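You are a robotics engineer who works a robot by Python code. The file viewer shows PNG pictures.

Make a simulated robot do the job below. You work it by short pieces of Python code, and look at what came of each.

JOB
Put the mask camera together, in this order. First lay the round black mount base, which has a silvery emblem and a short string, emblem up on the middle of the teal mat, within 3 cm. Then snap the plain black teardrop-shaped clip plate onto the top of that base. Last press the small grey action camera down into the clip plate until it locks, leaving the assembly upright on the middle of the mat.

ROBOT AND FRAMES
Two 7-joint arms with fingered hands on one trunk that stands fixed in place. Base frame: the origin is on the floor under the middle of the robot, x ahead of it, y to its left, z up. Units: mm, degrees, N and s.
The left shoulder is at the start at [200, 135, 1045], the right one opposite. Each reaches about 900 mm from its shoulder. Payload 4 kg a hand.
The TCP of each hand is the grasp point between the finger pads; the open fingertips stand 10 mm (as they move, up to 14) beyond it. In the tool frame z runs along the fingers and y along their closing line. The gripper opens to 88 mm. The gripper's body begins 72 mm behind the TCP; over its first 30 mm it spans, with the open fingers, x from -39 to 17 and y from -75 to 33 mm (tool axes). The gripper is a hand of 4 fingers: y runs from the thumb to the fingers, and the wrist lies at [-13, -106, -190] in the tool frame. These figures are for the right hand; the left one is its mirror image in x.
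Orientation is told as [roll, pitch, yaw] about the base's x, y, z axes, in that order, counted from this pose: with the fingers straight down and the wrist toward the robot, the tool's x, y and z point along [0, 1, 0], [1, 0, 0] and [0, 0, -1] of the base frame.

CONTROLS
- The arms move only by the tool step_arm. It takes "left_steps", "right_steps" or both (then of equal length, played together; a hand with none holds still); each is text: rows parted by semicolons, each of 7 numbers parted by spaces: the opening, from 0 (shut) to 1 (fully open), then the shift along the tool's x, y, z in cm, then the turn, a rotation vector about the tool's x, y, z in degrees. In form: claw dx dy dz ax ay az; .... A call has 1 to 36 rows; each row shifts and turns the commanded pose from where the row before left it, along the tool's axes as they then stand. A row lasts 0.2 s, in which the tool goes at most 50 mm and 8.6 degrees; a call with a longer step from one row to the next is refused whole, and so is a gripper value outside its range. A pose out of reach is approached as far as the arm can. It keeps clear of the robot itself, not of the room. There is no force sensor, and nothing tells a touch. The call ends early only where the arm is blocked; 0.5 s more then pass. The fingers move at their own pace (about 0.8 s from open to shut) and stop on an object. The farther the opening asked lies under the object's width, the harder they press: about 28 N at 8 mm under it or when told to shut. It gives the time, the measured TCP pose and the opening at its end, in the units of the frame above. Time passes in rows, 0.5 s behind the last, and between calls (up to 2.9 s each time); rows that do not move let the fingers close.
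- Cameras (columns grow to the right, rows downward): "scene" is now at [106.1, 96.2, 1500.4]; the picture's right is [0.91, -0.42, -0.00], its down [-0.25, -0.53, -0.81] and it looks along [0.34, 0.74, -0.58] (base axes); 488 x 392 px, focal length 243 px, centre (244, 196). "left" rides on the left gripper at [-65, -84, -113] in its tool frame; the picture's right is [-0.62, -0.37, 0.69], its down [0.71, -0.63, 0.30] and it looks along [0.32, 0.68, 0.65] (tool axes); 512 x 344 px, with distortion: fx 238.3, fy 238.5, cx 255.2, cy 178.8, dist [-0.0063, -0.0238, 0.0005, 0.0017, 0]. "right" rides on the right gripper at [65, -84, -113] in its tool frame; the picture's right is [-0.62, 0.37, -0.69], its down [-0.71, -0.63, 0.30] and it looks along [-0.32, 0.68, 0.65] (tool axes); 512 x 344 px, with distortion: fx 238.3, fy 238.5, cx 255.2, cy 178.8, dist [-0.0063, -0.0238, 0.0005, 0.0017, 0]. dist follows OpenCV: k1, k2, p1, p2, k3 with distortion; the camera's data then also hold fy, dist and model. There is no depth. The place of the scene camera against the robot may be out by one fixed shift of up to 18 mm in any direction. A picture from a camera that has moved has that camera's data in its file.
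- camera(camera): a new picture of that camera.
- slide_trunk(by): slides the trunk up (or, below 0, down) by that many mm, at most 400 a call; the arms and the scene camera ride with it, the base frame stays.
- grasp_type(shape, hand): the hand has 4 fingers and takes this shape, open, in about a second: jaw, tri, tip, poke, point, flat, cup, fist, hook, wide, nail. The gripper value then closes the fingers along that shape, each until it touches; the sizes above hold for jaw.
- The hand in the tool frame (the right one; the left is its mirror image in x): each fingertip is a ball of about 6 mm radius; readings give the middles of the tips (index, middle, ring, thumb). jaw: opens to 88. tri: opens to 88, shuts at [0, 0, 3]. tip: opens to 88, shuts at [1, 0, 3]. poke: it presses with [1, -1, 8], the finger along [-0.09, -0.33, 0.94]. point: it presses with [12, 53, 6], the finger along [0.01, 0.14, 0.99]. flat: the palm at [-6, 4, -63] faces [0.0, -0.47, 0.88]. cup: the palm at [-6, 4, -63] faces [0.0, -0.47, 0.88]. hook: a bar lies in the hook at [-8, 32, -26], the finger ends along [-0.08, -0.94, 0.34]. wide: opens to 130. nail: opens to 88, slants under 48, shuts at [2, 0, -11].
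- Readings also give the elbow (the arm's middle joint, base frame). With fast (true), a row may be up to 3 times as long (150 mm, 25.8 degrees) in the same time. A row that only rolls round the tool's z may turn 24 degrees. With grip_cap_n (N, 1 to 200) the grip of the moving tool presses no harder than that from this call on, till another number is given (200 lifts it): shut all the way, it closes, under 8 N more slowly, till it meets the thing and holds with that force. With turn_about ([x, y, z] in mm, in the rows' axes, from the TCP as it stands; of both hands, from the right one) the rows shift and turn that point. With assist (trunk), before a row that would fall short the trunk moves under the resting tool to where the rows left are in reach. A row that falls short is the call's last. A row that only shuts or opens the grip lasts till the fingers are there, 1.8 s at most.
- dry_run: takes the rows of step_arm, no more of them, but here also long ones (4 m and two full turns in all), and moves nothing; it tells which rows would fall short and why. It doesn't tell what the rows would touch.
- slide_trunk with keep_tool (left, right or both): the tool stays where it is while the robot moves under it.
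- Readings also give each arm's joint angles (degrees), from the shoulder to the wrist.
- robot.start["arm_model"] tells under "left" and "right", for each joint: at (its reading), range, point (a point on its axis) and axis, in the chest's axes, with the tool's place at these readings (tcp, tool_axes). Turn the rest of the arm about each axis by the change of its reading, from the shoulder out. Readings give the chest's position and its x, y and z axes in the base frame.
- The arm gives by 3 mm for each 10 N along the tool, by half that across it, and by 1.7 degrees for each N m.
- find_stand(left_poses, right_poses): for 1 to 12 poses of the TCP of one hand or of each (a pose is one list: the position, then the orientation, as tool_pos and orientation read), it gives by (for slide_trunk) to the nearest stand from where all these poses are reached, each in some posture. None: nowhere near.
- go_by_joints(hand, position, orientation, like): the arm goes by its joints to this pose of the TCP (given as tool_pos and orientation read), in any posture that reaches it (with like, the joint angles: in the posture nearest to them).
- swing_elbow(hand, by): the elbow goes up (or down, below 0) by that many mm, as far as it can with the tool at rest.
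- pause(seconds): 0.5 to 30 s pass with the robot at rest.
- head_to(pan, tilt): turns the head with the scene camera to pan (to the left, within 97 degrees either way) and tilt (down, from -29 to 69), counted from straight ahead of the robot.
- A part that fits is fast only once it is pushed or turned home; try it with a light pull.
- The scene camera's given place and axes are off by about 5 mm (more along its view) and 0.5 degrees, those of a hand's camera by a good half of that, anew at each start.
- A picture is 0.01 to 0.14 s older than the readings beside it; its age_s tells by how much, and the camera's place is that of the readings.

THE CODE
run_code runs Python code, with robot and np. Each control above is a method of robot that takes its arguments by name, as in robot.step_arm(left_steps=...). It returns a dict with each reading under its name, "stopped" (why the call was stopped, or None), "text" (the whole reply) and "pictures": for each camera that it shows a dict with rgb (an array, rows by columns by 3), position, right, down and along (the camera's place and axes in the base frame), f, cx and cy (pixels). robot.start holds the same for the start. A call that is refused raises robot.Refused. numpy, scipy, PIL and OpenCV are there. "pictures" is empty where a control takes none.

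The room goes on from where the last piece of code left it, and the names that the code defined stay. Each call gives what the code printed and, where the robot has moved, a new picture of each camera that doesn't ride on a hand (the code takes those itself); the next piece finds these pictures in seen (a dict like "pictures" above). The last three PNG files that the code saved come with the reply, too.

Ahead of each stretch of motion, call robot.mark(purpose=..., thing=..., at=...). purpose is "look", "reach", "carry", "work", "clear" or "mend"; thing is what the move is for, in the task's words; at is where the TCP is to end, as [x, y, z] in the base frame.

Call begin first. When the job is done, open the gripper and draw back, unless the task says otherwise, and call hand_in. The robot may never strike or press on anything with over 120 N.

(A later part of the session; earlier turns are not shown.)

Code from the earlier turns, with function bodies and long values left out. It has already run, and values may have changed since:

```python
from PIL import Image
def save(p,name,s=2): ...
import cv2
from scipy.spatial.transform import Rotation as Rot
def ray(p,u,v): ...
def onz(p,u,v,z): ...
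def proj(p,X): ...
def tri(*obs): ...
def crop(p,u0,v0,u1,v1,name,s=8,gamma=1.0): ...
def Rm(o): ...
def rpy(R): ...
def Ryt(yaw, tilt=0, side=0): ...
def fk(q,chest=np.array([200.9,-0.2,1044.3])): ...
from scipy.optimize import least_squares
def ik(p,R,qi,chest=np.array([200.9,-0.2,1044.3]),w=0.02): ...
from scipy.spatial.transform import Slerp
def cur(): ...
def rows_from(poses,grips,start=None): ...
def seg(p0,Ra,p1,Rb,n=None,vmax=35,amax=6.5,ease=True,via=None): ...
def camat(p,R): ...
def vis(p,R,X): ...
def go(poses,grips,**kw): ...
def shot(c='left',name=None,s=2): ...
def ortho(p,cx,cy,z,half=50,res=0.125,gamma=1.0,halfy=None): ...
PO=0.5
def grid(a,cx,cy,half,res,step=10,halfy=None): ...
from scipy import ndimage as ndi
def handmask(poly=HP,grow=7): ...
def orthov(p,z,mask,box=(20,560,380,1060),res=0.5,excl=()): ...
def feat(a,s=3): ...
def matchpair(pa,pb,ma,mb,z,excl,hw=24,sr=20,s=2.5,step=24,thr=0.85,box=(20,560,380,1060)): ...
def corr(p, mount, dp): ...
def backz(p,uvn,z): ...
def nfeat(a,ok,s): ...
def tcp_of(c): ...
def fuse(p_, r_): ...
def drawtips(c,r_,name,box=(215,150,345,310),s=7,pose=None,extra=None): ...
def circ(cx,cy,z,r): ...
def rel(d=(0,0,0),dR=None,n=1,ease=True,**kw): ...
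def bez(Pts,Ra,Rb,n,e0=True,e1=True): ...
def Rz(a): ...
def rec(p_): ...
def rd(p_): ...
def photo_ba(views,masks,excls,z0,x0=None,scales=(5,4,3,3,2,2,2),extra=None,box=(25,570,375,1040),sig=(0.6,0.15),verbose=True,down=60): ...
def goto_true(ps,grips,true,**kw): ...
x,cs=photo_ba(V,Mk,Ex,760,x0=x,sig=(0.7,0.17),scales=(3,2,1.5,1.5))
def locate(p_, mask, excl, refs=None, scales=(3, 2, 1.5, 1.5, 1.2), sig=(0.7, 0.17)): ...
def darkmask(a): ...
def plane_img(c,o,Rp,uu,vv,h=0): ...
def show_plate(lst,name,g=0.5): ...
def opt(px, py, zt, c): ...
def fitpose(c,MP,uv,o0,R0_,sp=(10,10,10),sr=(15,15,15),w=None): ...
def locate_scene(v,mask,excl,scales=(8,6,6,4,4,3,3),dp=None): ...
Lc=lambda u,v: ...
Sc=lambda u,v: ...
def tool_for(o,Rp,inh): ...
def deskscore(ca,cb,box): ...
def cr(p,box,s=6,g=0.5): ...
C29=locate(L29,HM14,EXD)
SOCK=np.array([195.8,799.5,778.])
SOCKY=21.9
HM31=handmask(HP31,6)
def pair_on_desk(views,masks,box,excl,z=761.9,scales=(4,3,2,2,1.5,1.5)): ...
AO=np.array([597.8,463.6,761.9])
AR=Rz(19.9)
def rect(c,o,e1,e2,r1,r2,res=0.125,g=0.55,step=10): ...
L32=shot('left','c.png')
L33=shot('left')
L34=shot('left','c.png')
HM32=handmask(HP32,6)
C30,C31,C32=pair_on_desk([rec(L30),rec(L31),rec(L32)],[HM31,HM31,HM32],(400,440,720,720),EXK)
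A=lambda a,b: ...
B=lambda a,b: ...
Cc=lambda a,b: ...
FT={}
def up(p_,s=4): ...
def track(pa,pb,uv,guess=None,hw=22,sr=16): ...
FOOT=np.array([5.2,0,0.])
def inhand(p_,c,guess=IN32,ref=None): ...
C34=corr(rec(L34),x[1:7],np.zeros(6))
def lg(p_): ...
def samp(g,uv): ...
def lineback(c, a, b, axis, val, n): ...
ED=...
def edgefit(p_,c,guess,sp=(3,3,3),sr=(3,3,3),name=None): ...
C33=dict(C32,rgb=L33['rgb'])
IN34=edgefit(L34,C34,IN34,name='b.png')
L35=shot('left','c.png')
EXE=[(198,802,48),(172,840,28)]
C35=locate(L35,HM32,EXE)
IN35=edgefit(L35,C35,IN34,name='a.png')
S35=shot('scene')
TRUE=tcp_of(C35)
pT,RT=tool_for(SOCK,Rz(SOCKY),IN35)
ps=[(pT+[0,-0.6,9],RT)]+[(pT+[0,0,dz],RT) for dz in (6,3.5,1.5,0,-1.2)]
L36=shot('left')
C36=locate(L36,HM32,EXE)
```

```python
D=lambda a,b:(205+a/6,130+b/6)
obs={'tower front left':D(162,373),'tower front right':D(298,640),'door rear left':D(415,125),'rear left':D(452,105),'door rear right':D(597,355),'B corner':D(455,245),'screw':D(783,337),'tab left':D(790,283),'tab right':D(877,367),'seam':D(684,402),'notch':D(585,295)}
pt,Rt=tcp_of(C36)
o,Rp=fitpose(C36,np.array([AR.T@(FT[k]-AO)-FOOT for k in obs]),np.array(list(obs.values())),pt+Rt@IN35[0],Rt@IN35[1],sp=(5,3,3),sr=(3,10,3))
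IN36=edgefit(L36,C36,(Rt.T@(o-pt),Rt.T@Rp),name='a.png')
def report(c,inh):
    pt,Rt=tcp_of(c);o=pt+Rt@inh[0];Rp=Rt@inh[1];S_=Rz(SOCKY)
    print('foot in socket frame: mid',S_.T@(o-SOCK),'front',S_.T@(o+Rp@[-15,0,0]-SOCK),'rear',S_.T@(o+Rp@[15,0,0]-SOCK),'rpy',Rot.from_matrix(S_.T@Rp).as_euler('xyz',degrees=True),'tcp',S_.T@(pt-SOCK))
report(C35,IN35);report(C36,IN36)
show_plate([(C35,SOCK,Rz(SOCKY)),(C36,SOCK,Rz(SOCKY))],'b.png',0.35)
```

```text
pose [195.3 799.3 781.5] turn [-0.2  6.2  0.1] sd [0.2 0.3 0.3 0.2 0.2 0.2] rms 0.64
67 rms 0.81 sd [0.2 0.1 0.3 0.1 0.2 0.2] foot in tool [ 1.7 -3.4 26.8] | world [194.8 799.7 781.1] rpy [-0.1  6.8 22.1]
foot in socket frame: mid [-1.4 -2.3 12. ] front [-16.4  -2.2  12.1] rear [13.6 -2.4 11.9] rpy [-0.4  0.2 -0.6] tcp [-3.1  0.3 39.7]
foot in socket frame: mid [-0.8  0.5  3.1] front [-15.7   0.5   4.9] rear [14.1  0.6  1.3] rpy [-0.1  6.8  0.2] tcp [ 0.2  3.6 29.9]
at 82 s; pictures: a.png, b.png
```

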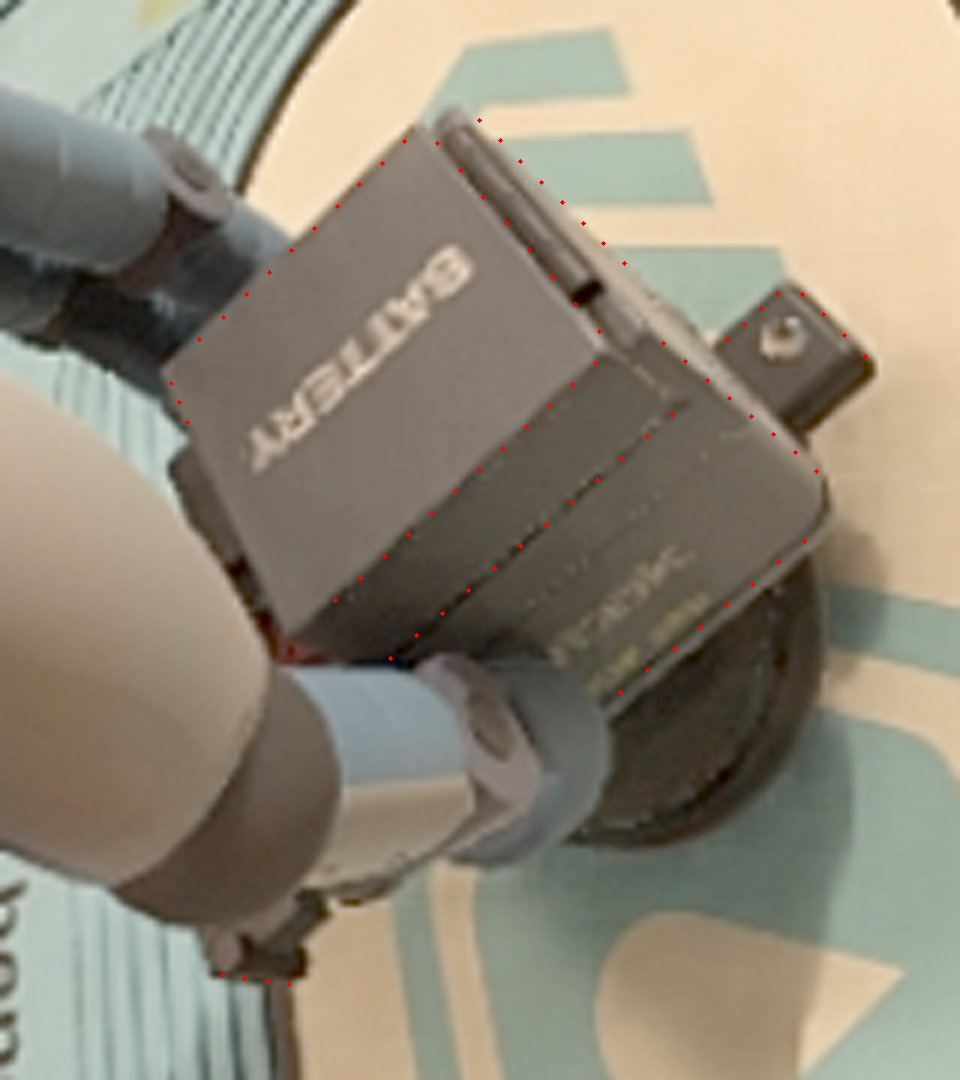

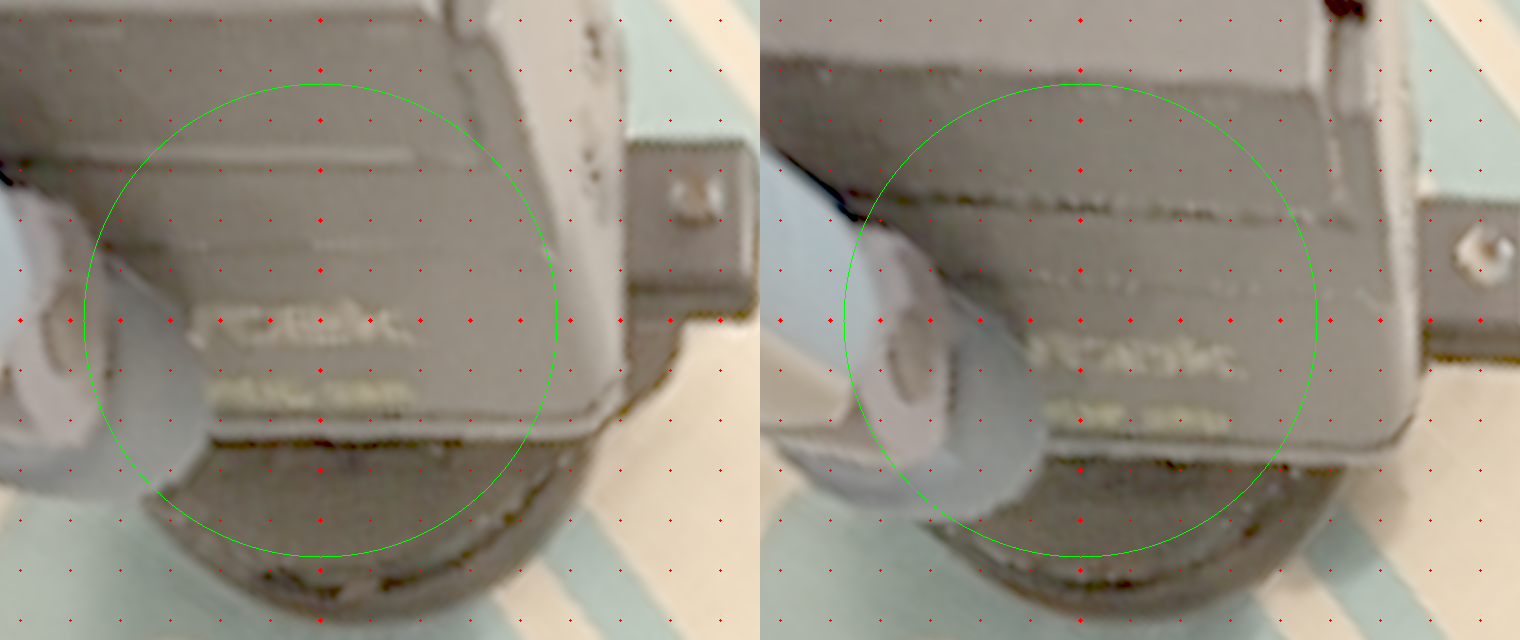

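```python
SU,SV,SZ=Rz(SOCKY).T
CMD=(pT+[0,0,-1.2],RT)
def step_cmd(ds,R1=None,g=0):
    global CMD
    R1=CMD[1] if R1 is None else R1;sl=Slerp([0,1],Rot.from_matrix([CMD[1],R1]))
    ps=[(CMD[0]+Rz(SOCKY)@np.array(d,float),sl((k+1)/len(ds)).as_matrix()) for k,d in enumerate(ds)]
    r=goto_true(ps,g,CMD);CMD=ps[-1];return r
r=step_cmd([(0.5,-0.2,1.8),(1.7,-0.4,2.0),(3,-0.5,1.8)])
L37=shot('left')
C37=locate(L37,HM32,EXE);IN37=edgefit(L37,C37,IN36,sr=(3,6,3),name='a.png');report(C37,IN37)
show_plate([(C36,SOCK,Rz(SOCKY)),(C37,SOCK,Rz(SOCKY))],'b.png',0.35)
```

```text
stopped None | t 82.7 pos [196.1, 803.2, 809.3] ori [-1.4, -0.7, 110.4] w 26.7 | aim [196.2 801.7 806.3] [ -1.4  -0.4 110.5]
[[-7.3, 19.1, 3.4], [6.8, 19.3, 2.3], [21.3, -4.0, -55.6], [-1.0, -23.9, 1.9]] [79.7, 57.4, -14.0, 82.1, -26.7, 7.2, 52.8]
dp [-0.48, -0.65, -0.57, -0.17, -0.13, 0.03] tcp [195.4 802.7 808.1] [ -1.4  -0.5 110.5]
66 rms 0.92 sd [0.3 0.2 0.3 0.2 0.3 0.2] foot in tool [ 2.4 -2.9 27.3] | world [194.7 799.6 780.7] rpy [ 0.2  7.3 21.6]
foot in socket frame: mid [-1.   0.5  2.7] front [-15.9   0.6   4.6] rear [13.9  0.4  0.8] rpy [ 0.2  7.3 -0.3] tcp [ 0.8  3.1 30.1]
at 83 s; pictures: scene, a.png, b.png
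```

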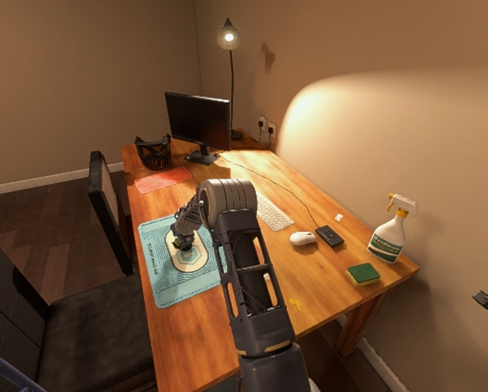

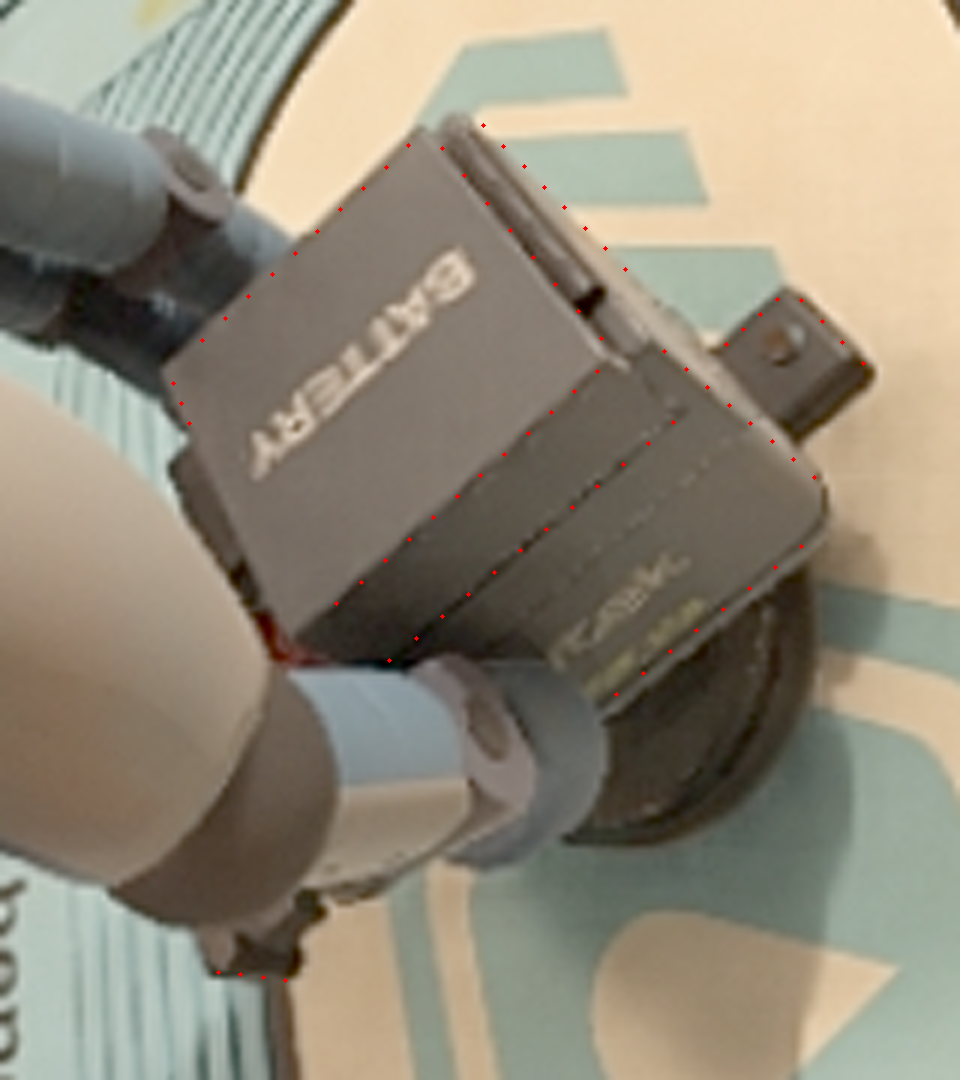

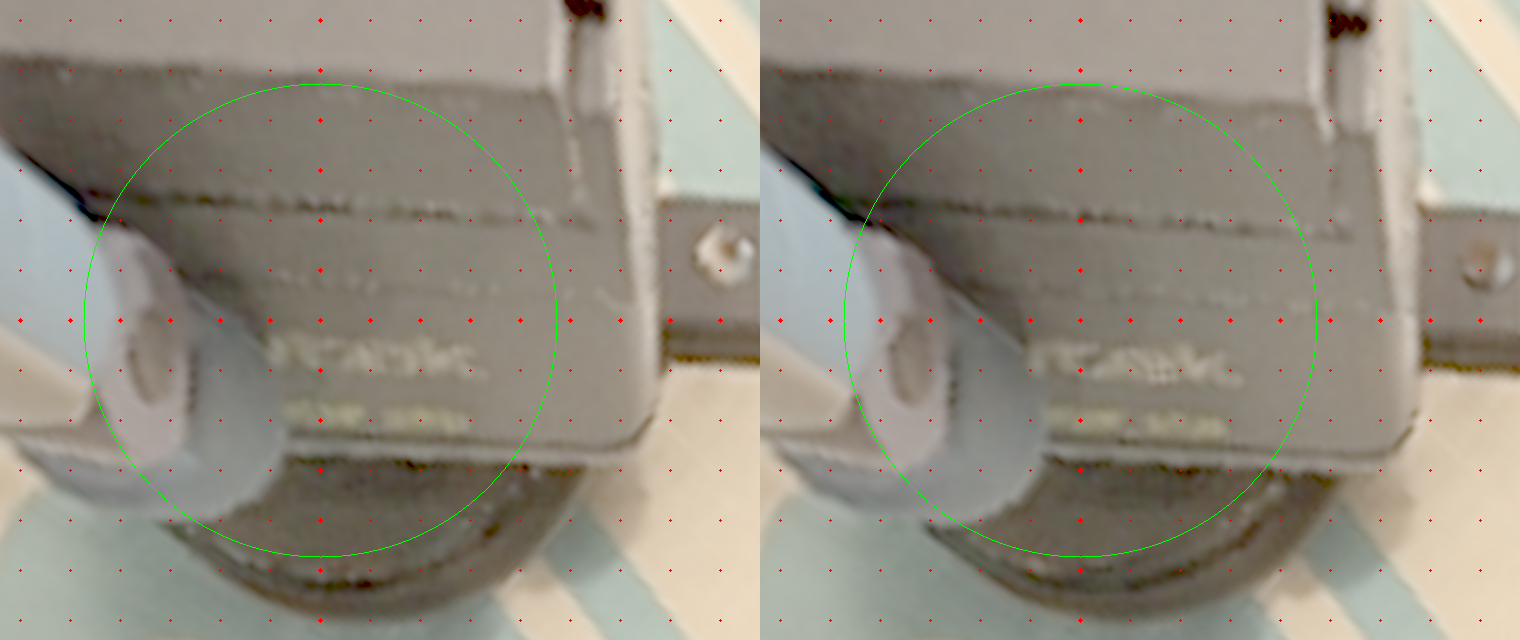

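```python
def campose(ref,at,pitch,inh):
    # tool pose that puts the foot's point ref at 'at' (socket frame), with this pitch
    Rp=Rz(SOCKY)@Rot.from_euler('y',pitch,degrees=True).as_matrix()
    o=SOCK+Rz(SOCKY)@np.array(at,float)-Rp@np.array(ref,float)
    return tool_for(o,Rp,inh)
def run_cmd(ps,g=0):
    global CMD
    r=goto_true(ps,g,CMD);CMD=ps[-1];return r
ps=[campose((-15,0,0),(u_,0.1,z_),pi,IN37) for u_,z_,pi in ((-15.6,5.3,8),(-14.5,5.5,9),(-13,5.5,9),(-11.8,5.5,9))]
print([Rz(SOCKY).T@(q[0]-SOCK) for q in [CMD]+ps])
r=run_cmd(ps)
L38=shot('left')
C38=locate(L38,HM32,EXE);IN38=edgefit(L38,C38,IN37,sr=(3,6,3),name='a.png');report(C38,IN38)
def basefit(c,name=None,z=766.5,r=25.2):
    # where the base's near outline lies, against the socket's first place
    g_=lg(c);out=[]
    for a in np.radians(np.arange(-115,-30,6)+SOCKY):
        rr=np.arange(20,34,0.1);W=np.stack([SOCK[0]+rr*np.cos(a),SOCK[1]+rr*np.sin(a),np.full(len(rr),z)],1)
        gr=np.gradient(samp(g_,proj(c,W)));out.append((np.degrees(a)-SOCKY,rr[gr.argmax()]))
    out=np.array(out);return out
for c in (C35,C37,C38): print(basefit(c)[:,1])
show_plate([(C37,SOCK,Rz(SOCKY)),(C38,SOCK,Rz(SOCKY))],'b.png',0.35)
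```

```text
[array([ 1.2,  1.9, 28.3]), array([ 1.4,  2.8, 30.6]), array([ 2.9,  2.8, 30.5]), array([ 4.4,  2.8, 30.5]), array([ 5.6,  2.8, 30.5])]
stopped None | t 83.9 pos [199.0, 803.6, 809.1] ori [0.3, -0.5, 110.9] w 26.6 | aim [200.  804.2 808.5] [  0.2  -0.3 110.8]
[[-7.3, 19.1, 3.4], [6.8, 19.3, 2.3], [21.3, -4.0, -55.6], [0.3, -23.6, 1.3]] [79.4, 57.8, -13.1, 80.8, -34.2, 9.9, 60.0]
dp [-0.93, 0.46, 0.12, -0.11, -0.2, 0.0] tcp [199.3 804.3 808.5] [  0.1  -0.3 110.9]
69 rms 0.69 sd [0.2 0.1 0.2 0.1 0.2 0.1] foot in tool [ 0.  -2.9 27.8] | world [200.2 801.7 780.7] rpy [-0.1  3.5 22. ]
foot in socket frame: mid [4.9 0.4 2.7] front [-10.1   0.3   3.6] rear [19.9  0.4  1.8] rpy [-0.1  3.5  0.1] tcp [ 5.1  3.1 30.5]
[26.  26.1 26.2 26.3 26.4 26.2 22.9 23.  23.  23.2 26.8 26.9 26.8 26.8
 23.3]
[25.9 25.8 25.8 25.6 25.9 25.8 22.5 22.2 22.1 25.7 26.3 26.3 25.8 25.7
 25.7]
[25.4 25.3 25.5 25.6 25.8 25.8 26.1 26.3 26.3 22.3 22.2 22.1 22.6 22.5
 20.4]
at 84 s; pictures: scene, a.png, b.png
```

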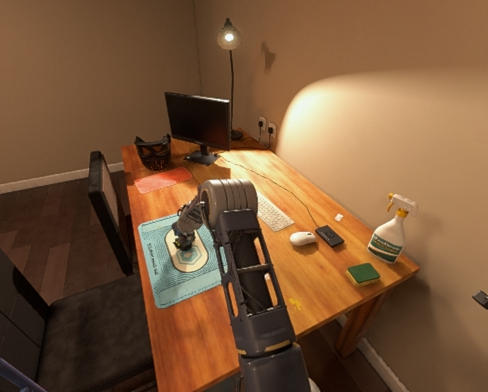

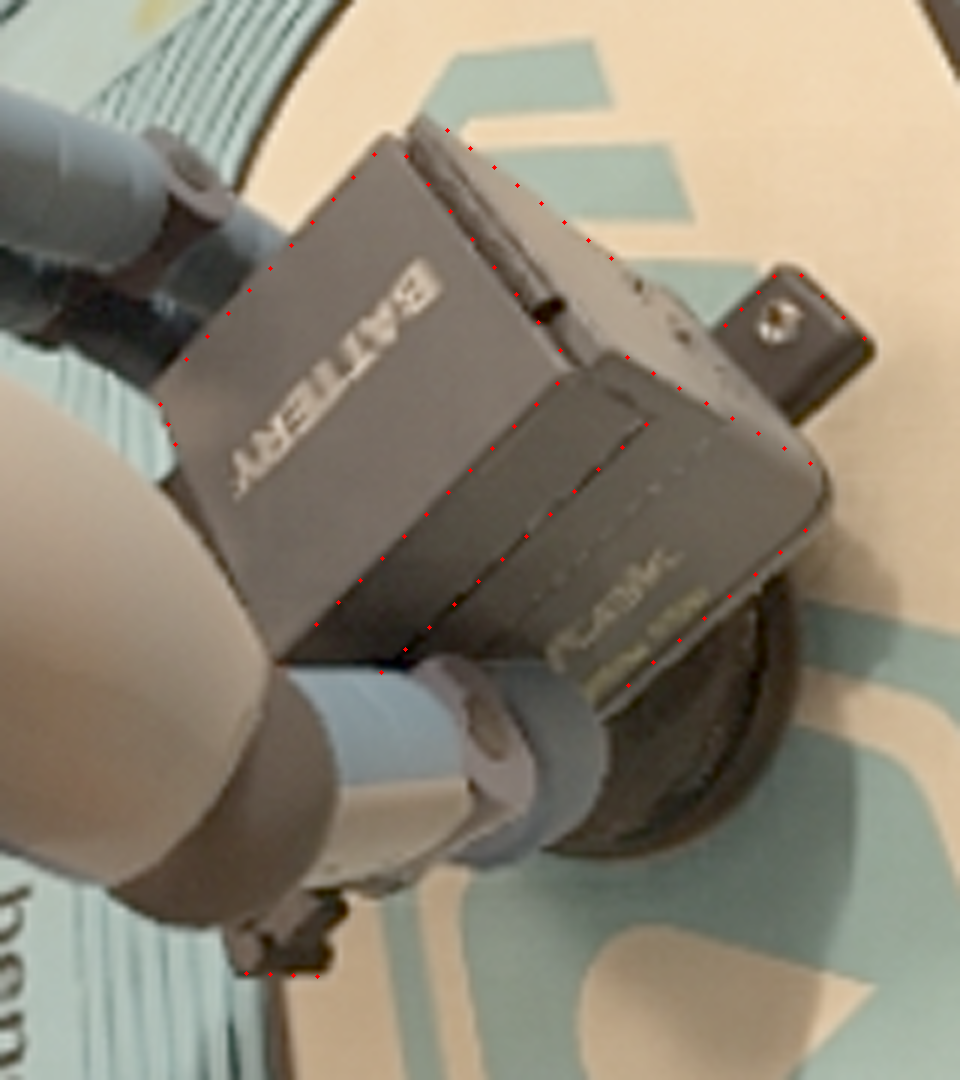

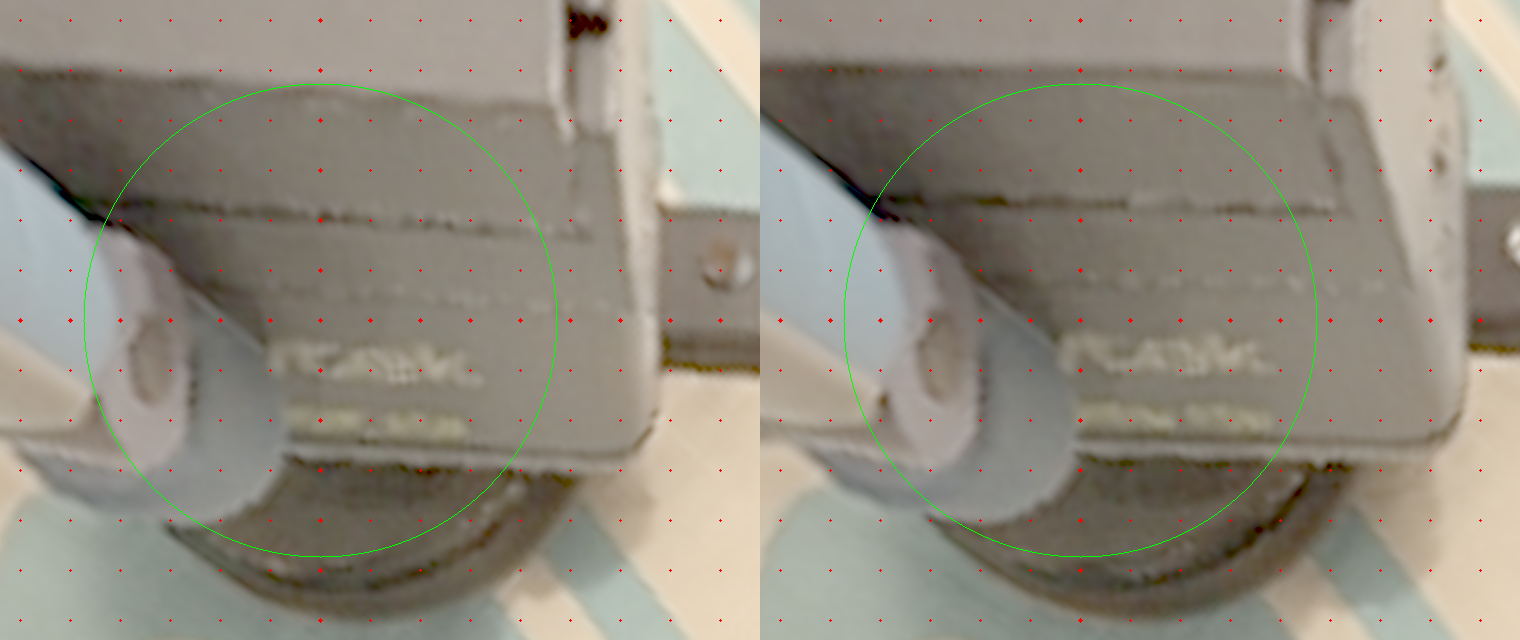

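```python
def outline(c,z=766.5,angs=np.arange(-130,-40,3.)):
    g_=lg(c);out=[]
    for a in np.radians(angs+SOCKY):
        rr=np.arange(24,33,0.05);pr=0
        for da in (-0.02,0,0.02):
            W=np.stack([SOCK[0]+rr*np.cos(a+da),SOCK[1]+rr*np.sin(a+da),np.full(len(rr),z)],1);pr=pr+np.exp(samp(g_,proj(c,W)))
        out.append(rr[np.gradient(pr).argmax()])
    return angs,np.array(out)
def baseshift(c):
    a,r0=outline(C35);_,r1=outline(c);d=r1-r0;Am=np.stack([np.cos(np.radians(a)),np.sin(np.radians(a))],1)
    s=least_squares(lambda q:Am@q-d,[0,0],loss='cauchy',f_scale=0.2);print('base shift u,v',s.x.round(2).tolist(),d);return s.x
print(outline(C35)[1])
for c in (C36,C37,C38): baseshift(c)
e1_,e2_,_=Rz(SOCKY).T
Image.fromarray(np.hstack([rect(c,SOCK+[0,0,-11.5],e1_,e2_,(-30,40),(-40,10),0.12,0.4,5) for c in (C35,C37,C38)])).save('a.png')
```

```text
[26.3 26.2 26.3 26.3 26.2 26.3 26.3 26.3 26.3 26.5 26.5 26.6 26.6 26.7
 26.6 26.5 26.8 26.7 26.9 26.9 26.8 26.9 26.8 27.1 27.1 27.3 27.5 27.4
 27.3 27.3]
base shift u,v [-0.45, 0.41] [-0.4  0.  -0.2 -0.4  6.7 -0.3 -0.2 -0.3 -0.1 -0.2 -0.2 -0.3 -0.5 -0.7
 -0.3 -0.2 -0.3 -0.2 -0.5 -0.7 -0.7  6.1  4.9  3.8 -0.7 -0.4 -0.8 -0.8
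  3.4  4.9]
base shift u,v [-0.37, 0.53] [-0.3 -0.3 -0.4 -0.4 -0.2 -0.2 -0.4 -0.3 -0.3 -0.4 -0.5 -0.6 -0.5 -0.6
 -0.3 -0.3 -0.4 -0.4 -0.9 -0.9 -1.  -1.   6.2  4.6  2.4 -0.6 -0.9  3.4
  3.8  5.7]
base shift u,v [0.41, 0.62] [-0.7 -0.7 -0.8 -0.8 -0.7 -0.7 -0.8 -0.9 -0.8 -0.9 -0.8 -0.8 -0.8 -0.7
 -0.5 -0.4 -0.5 -0.2 -0.5 -0.4  0.  -0.3 -0.2 -0.7 -0.4 -0.4  5.   5.1
 -0.4 -0.6]
at 84 s; pictures: a.png
```

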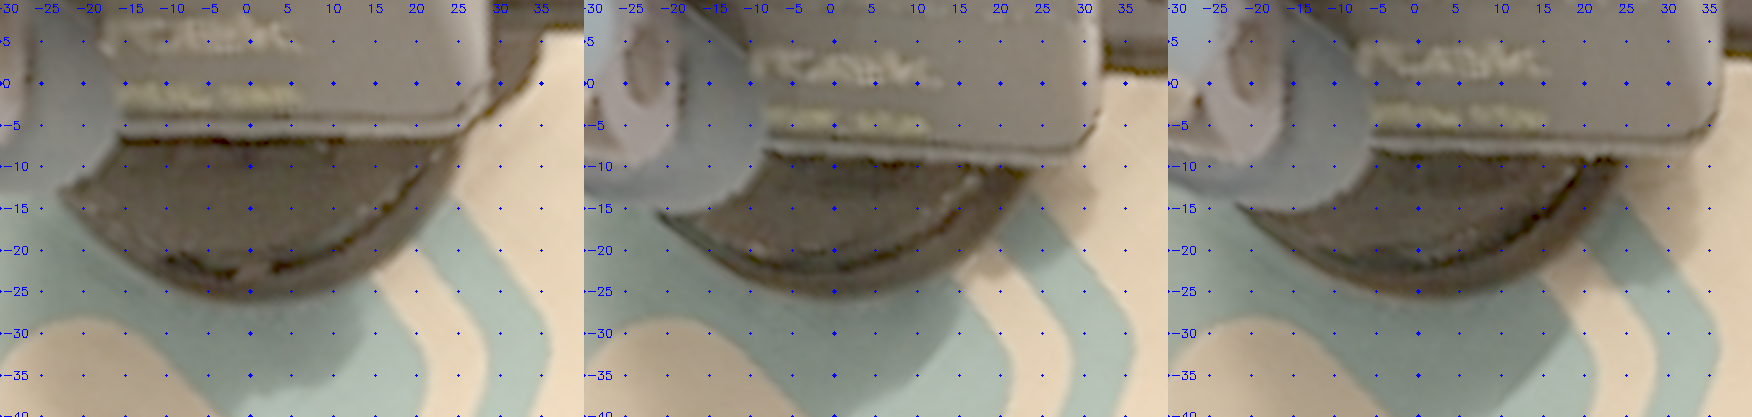

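```python
CMD=tcp_of(C38)
ps=[campose((0,0,0),(u_,0.5,z_),pi,IN38) for u_,z_,pi in ((4.7,2.0,2),(4.4,0.8,0.5),(4.3,-0.7,0))]
print([Rz(SOCKY).T@(q[0]-SOCK) for q in [CMD]+ps])
r=run_cmd(ps)
L39=shot('left')
C39=locate(L39,HM32,EXE)
def refit(p_,c,inh,name='a.png'):
    best=None
    a=edgefit(p_,c,inh,sr=(3,6,3));a=edgefit(p_,c,a,sr=(3,6,3),name=name);report(c,a);baseshift(c);return a
IN39=refit(L39,C39,IN38)
```

```text
[array([ 5.1,  3.1, 30.5]), array([ 4.1,  3.2, 29.8]), array([ 3.1,  3.2, 28.6]), array([ 2.8,  3.2, 27.1])]
stopped None | t 84.5 pos [198.4, 804.2, 807.7] ori [-3.0, -0.8, 110.9] w 26.6 | aim [197.2 803.5 805.1] [ -3.4  -0.5 110.9]
[[-7.3, 19.1, 3.4], [6.8, 19.3, 2.3], [21.3, -4.0, -55.6], [0.3, -23.6, 1.3]] [81.0, 57.4, -12.0, 82.3, -33.7, 6.5, 60.0]
dp [-0.61, -0.28, -0.57, -0.14, 0.01, -0.03] tcp [198.1 804.  807. ] [ -3.   -0.6 110.9]
67 rms 0.52 sd [0.2 0.1 0.2 0.1 0.2 0.1] foot in tool [-0.4 -3.2 27.5] | world [200.9 802.  779.6] rpy [-0.1 -0.1 22. ]
67 rms 0.52 sd [0.2 0.1 0.2 0.1 0.2 0.1] foot in tool [-0.4 -3.2 27.5] | world [200.9 802.  779.6] rpy [-0.1 -0.1 22. ]
foot in socket frame: mid [5.6 0.4 1.6] front [-9.4  0.3  1.6] rear [20.6  0.4  1.6] rpy [-0.1 -0.1  0.1] tcp [ 3.8  3.3 29. ]
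base shift u,v [0.86, 0.57] [-1.  -0.9 -0.9 -0.9 -0.9 -1.2 -1.  -0.9 -0.9 -0.9 -0.8 -0.7 -0.6 -0.6
 -0.6 -0.5 -0.5 -0.1 -0.2  0.1 -0.2 -0.3 -0.1 -0.2  0.1  5.7  5.1  5.6
  0.1 -0.5]
at 85 s; pictures: scene, a.png
```

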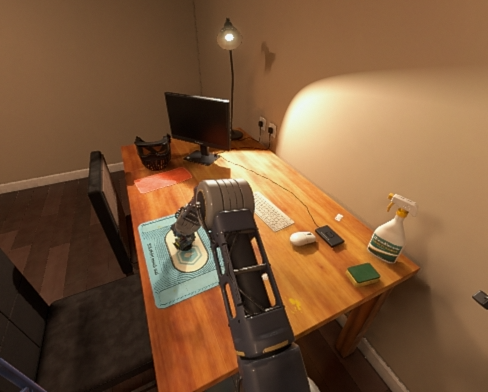

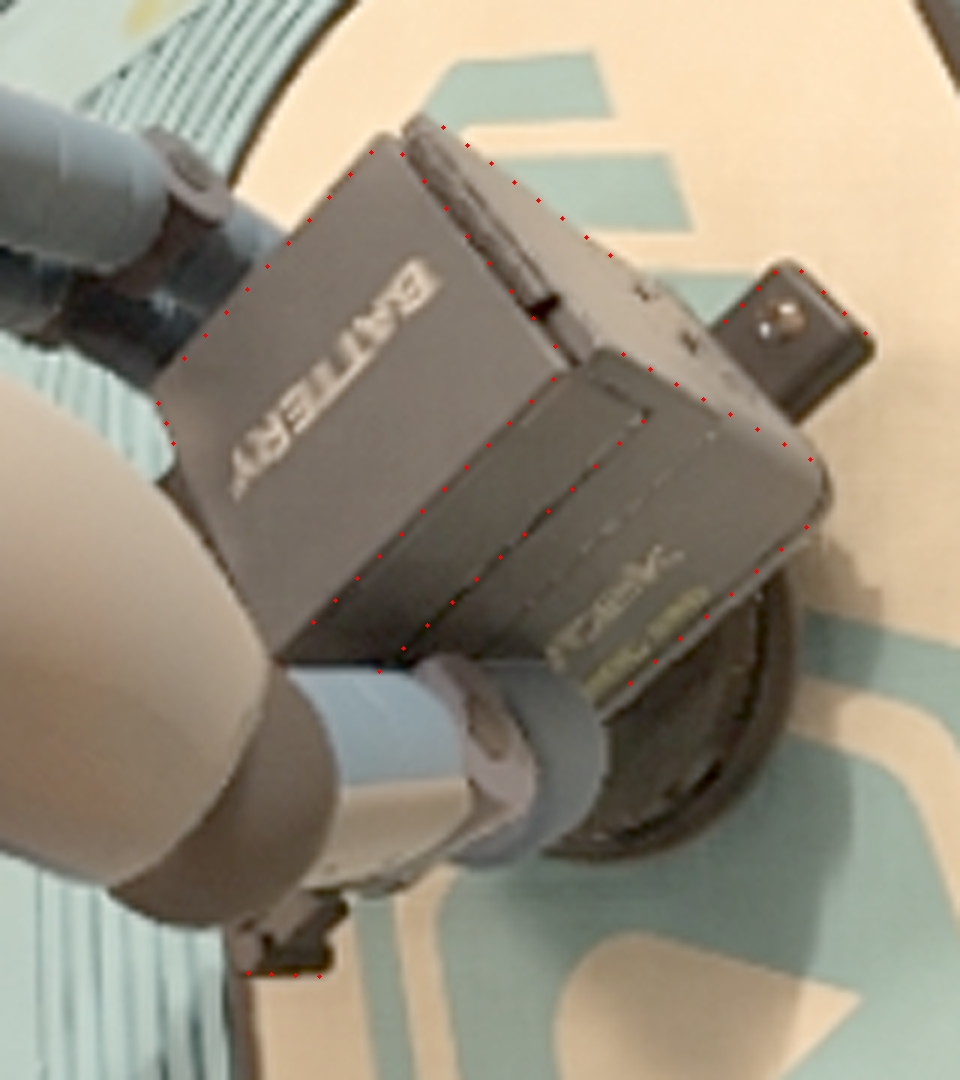

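```python
robot.mark(purpose='work',thing='grey action camera',at=[198,804,805])
r=step_cmd([(0.2,0,-1.5),(0.3,0,-3.2),(0.3,0,-5),(0.3,0,-6.2),(0.3,0,-6.2)])
L40=shot('left')
C40=locate(L40,HM32,EXE);IN40=refit(L40,C40,IN39)
```

```text
stopped None | t 85.6 pos [198.0, 805.0, 805.4] ori [-3.1, -0.9, 111.0] w 27.1 | aim [197.4 803.6 798.9] [ -3.4  -0.5 110.9]
[[-7.3, 19.1, 3.4], [6.8, 19.3, 2.3], [21.3, -4.0, -55.6], [0.3, -23.8, 2.2]] [81.0, 57.6, -12.1, 82.1, -33.5, 6.3, 60.0]
dp [-0.14, -0.52, -0.0, -0.14, -0.11, -0.0] tcp [198.  804.1 805.9] [ -3.2  -0.7 111. ]
67 rms 0.63 sd [0.2 0.2 0.2 0.1 0.2 0.2] foot in tool [ 0.3 -3.6 26.5] | world [200.3 801.5 779.4] rpy [-0.3  0.6 22. ]
67 rms 0.64 sd [0.2 0.2 0.2 0.1 0.2 0.2] foot in tool [ 0.3 -3.6 26.5] | world [200.3 801.5 779.4] rpy [-0.3  0.5 22. ]
foot in socket frame: mid [4.9 0.2 1.4] front [-10.1   0.2   1.5] rear [19.9  0.2  1.2] rpy [-0.3  0.5  0.1] tcp [ 3.8  3.5 27.9]
base shift u,v [0.96, 0.91] [-1.4 -1.1 -1.2 -1.2 -1.2 -1.3 -1.2 -1.2 -1.2 -1.3 -1.2 -1.1 -1.1 -1.1
 -1.  -0.9 -1.1 -0.8 -0.7 -0.3 -0.1 -0.3  0.  -0.4 -0.2  5.7  5.1  5.6
  0.1 -0.6]
at 86 s; pictures: scene, a.png
```

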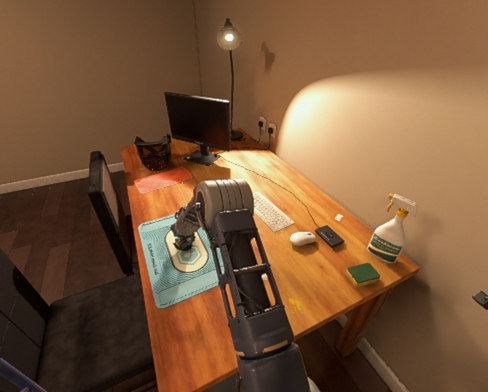

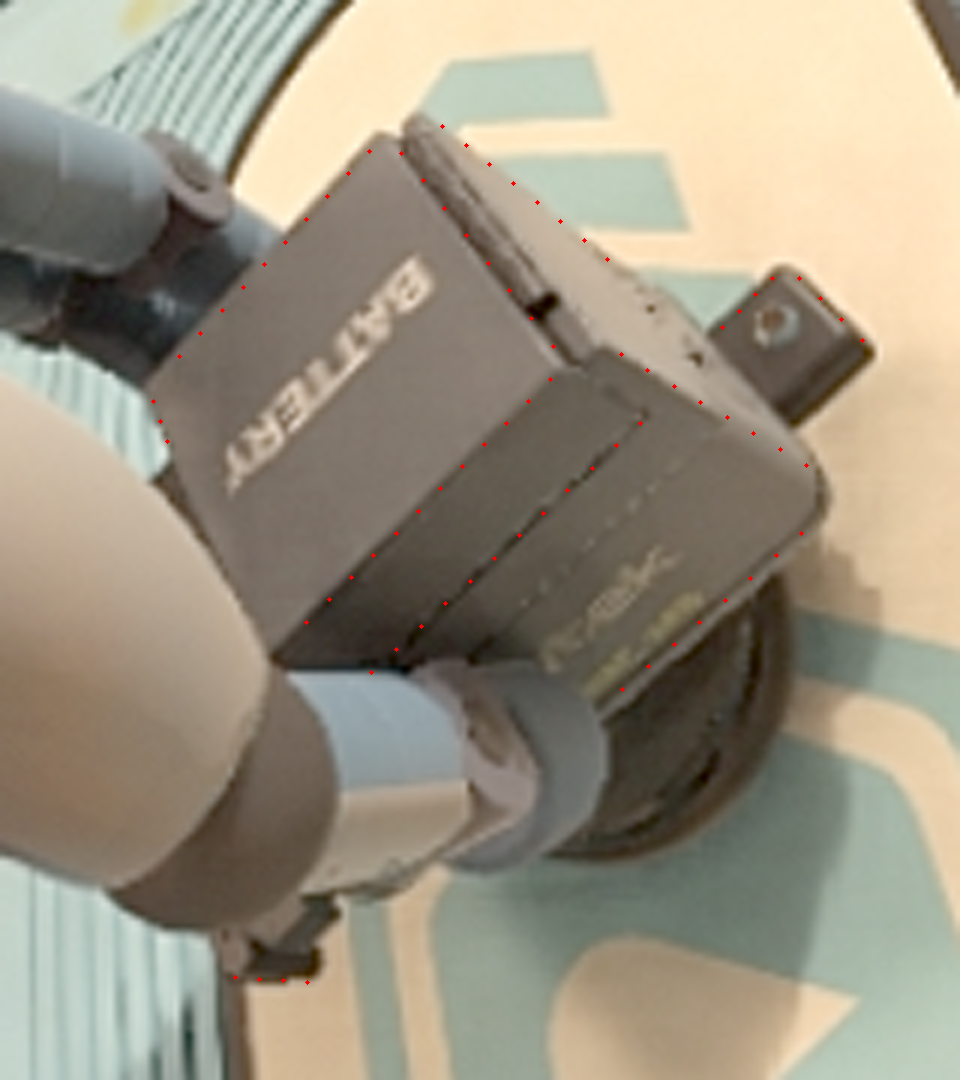

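```python
r=step_cmd([(0.3,0.2,4),(0.5,0.4,8),(0.5,0.4,11),(0.5,0.4,13)])
L41=shot('left')
C41=locate(L41,HM32,EXE);IN41=refit(L41,C41,IN39)
Image.fromarray(np.hstack([cr(q,(270,170,365,290),6,0.4) for q in (L39,L40,L41)])).save('b.png')
```

```text
stopped None | t 86.8 pos [199.2, 805.1, 811.4] ori [-3.0, -0.7, 110.8] w 27.0 | aim [197.7 804.2 811.9] [ -3.4  -0.5 110.9]
[[-7.3, 19.1, 3.4], [6.8, 19.3, 2.3], [21.3, -4.0, -55.6], [0.3, -23.8, 2.2]] [81.5, 56.7, -11.3, 82.3, -33.5, 7.2, 59.3]
dp [-0.87, -0.64, 0.36, -0.12, -0.11, 0.08] tcp [197.8 804.1 811.7] [ -3.1  -0.5 110.9]
66 rms 0.47 sd [0.2 0.2 0.2 0.2 0.2 0.1] foot in tool [-0.2 -3.2 27.6] | world [200.5 802.  784.1] rpy [ 0.1 -0.1 21.7]
66 rms 0.47 sd [0.2 0.2 0.2 0.2 0.2 0.1] foot in tool [-0.2 -3.2 27.6] | world [200.5 801.9 784.1] rpy [ 0.1 -0.1 21.7]
foot in socket frame: mid [5.2 0.5 6.1] front [-9.8  0.6  6.1] rear [20.2  0.5  6.2] rpy [ 0.1 -0.1 -0.2] tcp [ 3.6  3.5 33.7]
base shift u,v [-0.7, 2.73] [-1.9 -1.9 -2.1 -2.3 -2.2 -2.3 -2.3 -2.3 -2.3 -2.5 -2.5 -2.6 -2.6 -2.7
 -2.6 -2.5 -2.8 -2.7 -2.9 -2.9 -2.8 -2.9 -2.7 -2.9 -2.7 -2.7 -2.9 -3.
 -2.9  1.9]
at 87 s; pictures: scene, a.png, b.png
```

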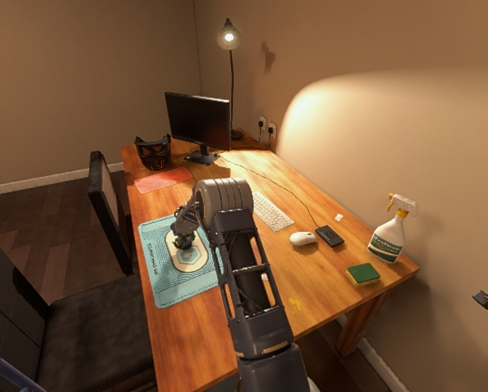

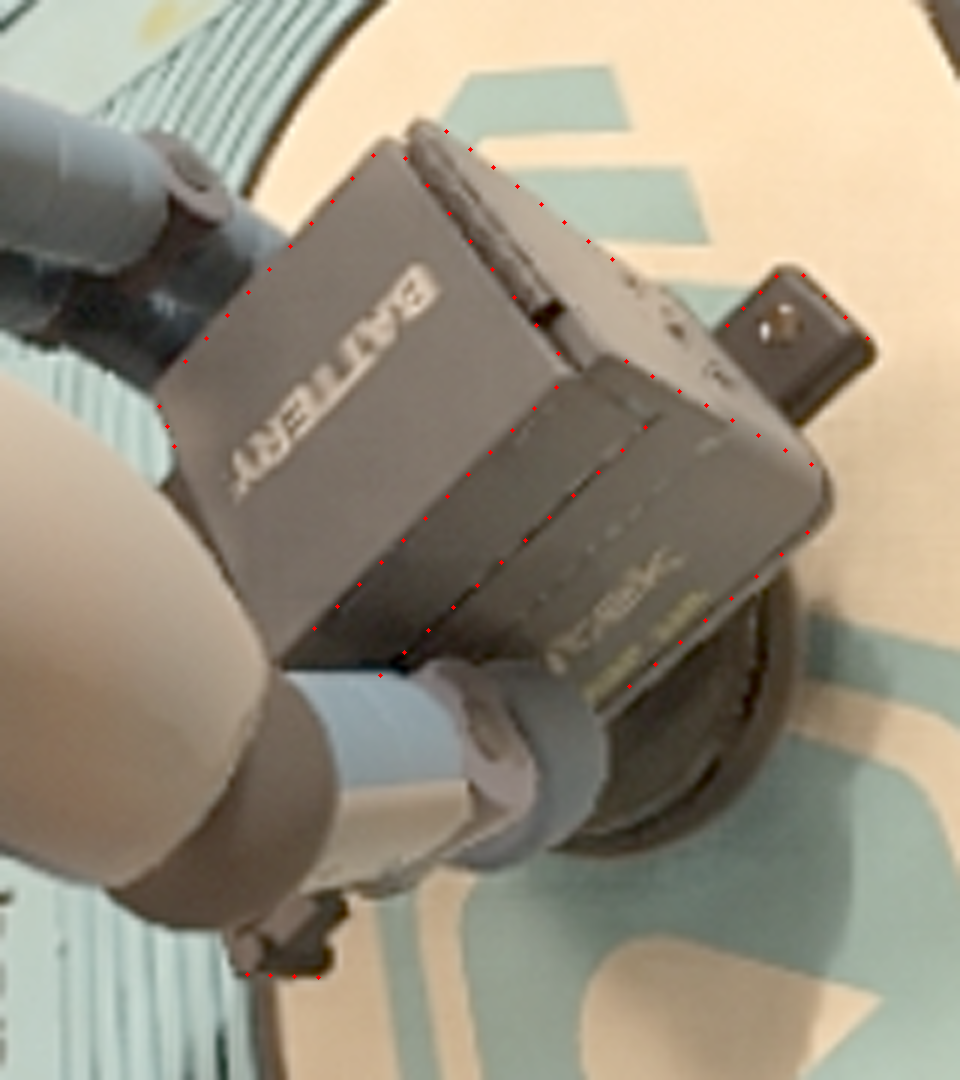

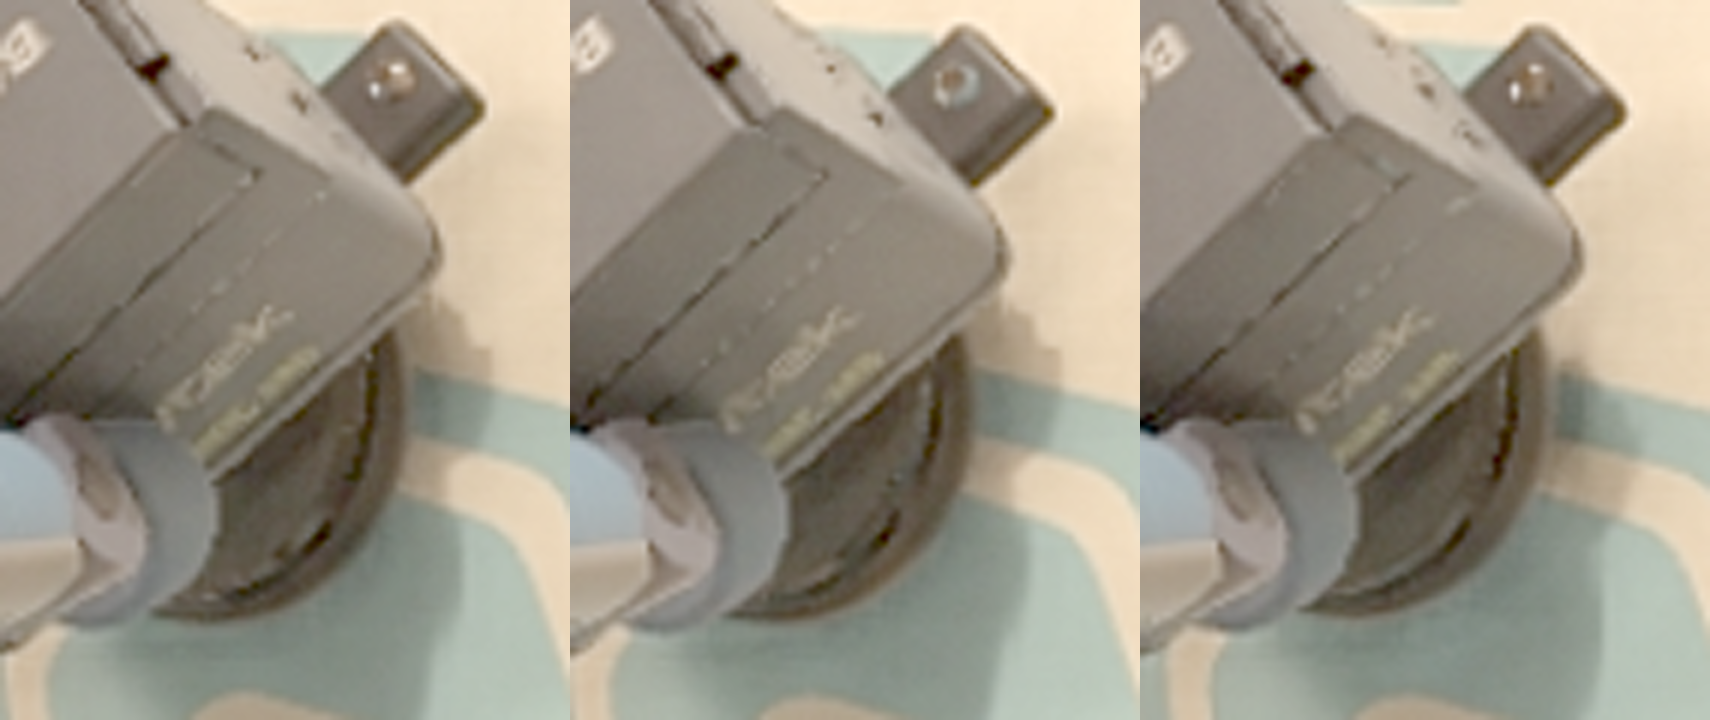

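```python
robot.mark(purpose='carry',thing='camera assembly',at=[198,804,807])
r=step_cmd([(0,0,-2.5),(0,0,-4.5),(0,0,-5.6)])
robot.mark(purpose='clear',thing='camera assembly',at=[275,690,930])
p0,Rc=CMD;Rup=Ryt(110)
ps=[(p0+[0,0,0.3],Rc)]*2+[(p0+[0,0,8],Rc)]+bez([p0+[0,0,8],p0+[0,0,90],p0+[10,-15,115],[275,690,930]],Rc,Rup,11)
r=run_cmd(ps,0.8)
L42=shot('left','a.png');S42=shot('scene','b.png',3)
C42=locate(L42,HM31,[(198,802,60),(150,850,60)])
u,v=proj(C42,SOCK+[0,0,20])[0].astype(int);print(u,v);crop(L42,u-45,v-45,u+45,v+45,'c.png',10,0.6)
```

```text
stopped None | t 87.8 pos [197.4, 806.2, 806.5] ori [-3.0, -0.8, 111.0] w 26.9 | aim [197.7 804.2 806.3] [ -3.4  -0.5 110.9]
[[-7.3, 19.1, 3.4], [7.9, 18.8, 2.7], [21.3, -4.0, -55.6], [0.3, -23.8, 2.2]] [81.3, 57.4, -11.8, 82.2, -33.4, 6.6, 59.5]
stopped None | t 91.9 pos [276.3, 688.9, 927.7] ori [-0.1, -0.3, 110.1] w 70.3 | aim [275. 690. 930.] [  0.   0. 110.]
[[-7.6, 41.7, 3.4], [8.1, 40.6, 3.3], [21.0, -5.8, -46.9], [-0.2, -42.6, 2.5]] [59.5, 33.4, -23.7, 107.0, -35.3, 12.2, 66.9]
dp [-0.12, 1.3, 2.31, -0.31, -0.03, 0.19] tcp [275.7 689.7 930.4] [ -0.    0.1 110.3]
276 185
at 92 s; pictures: scene, a.png, b.png, c.png
```

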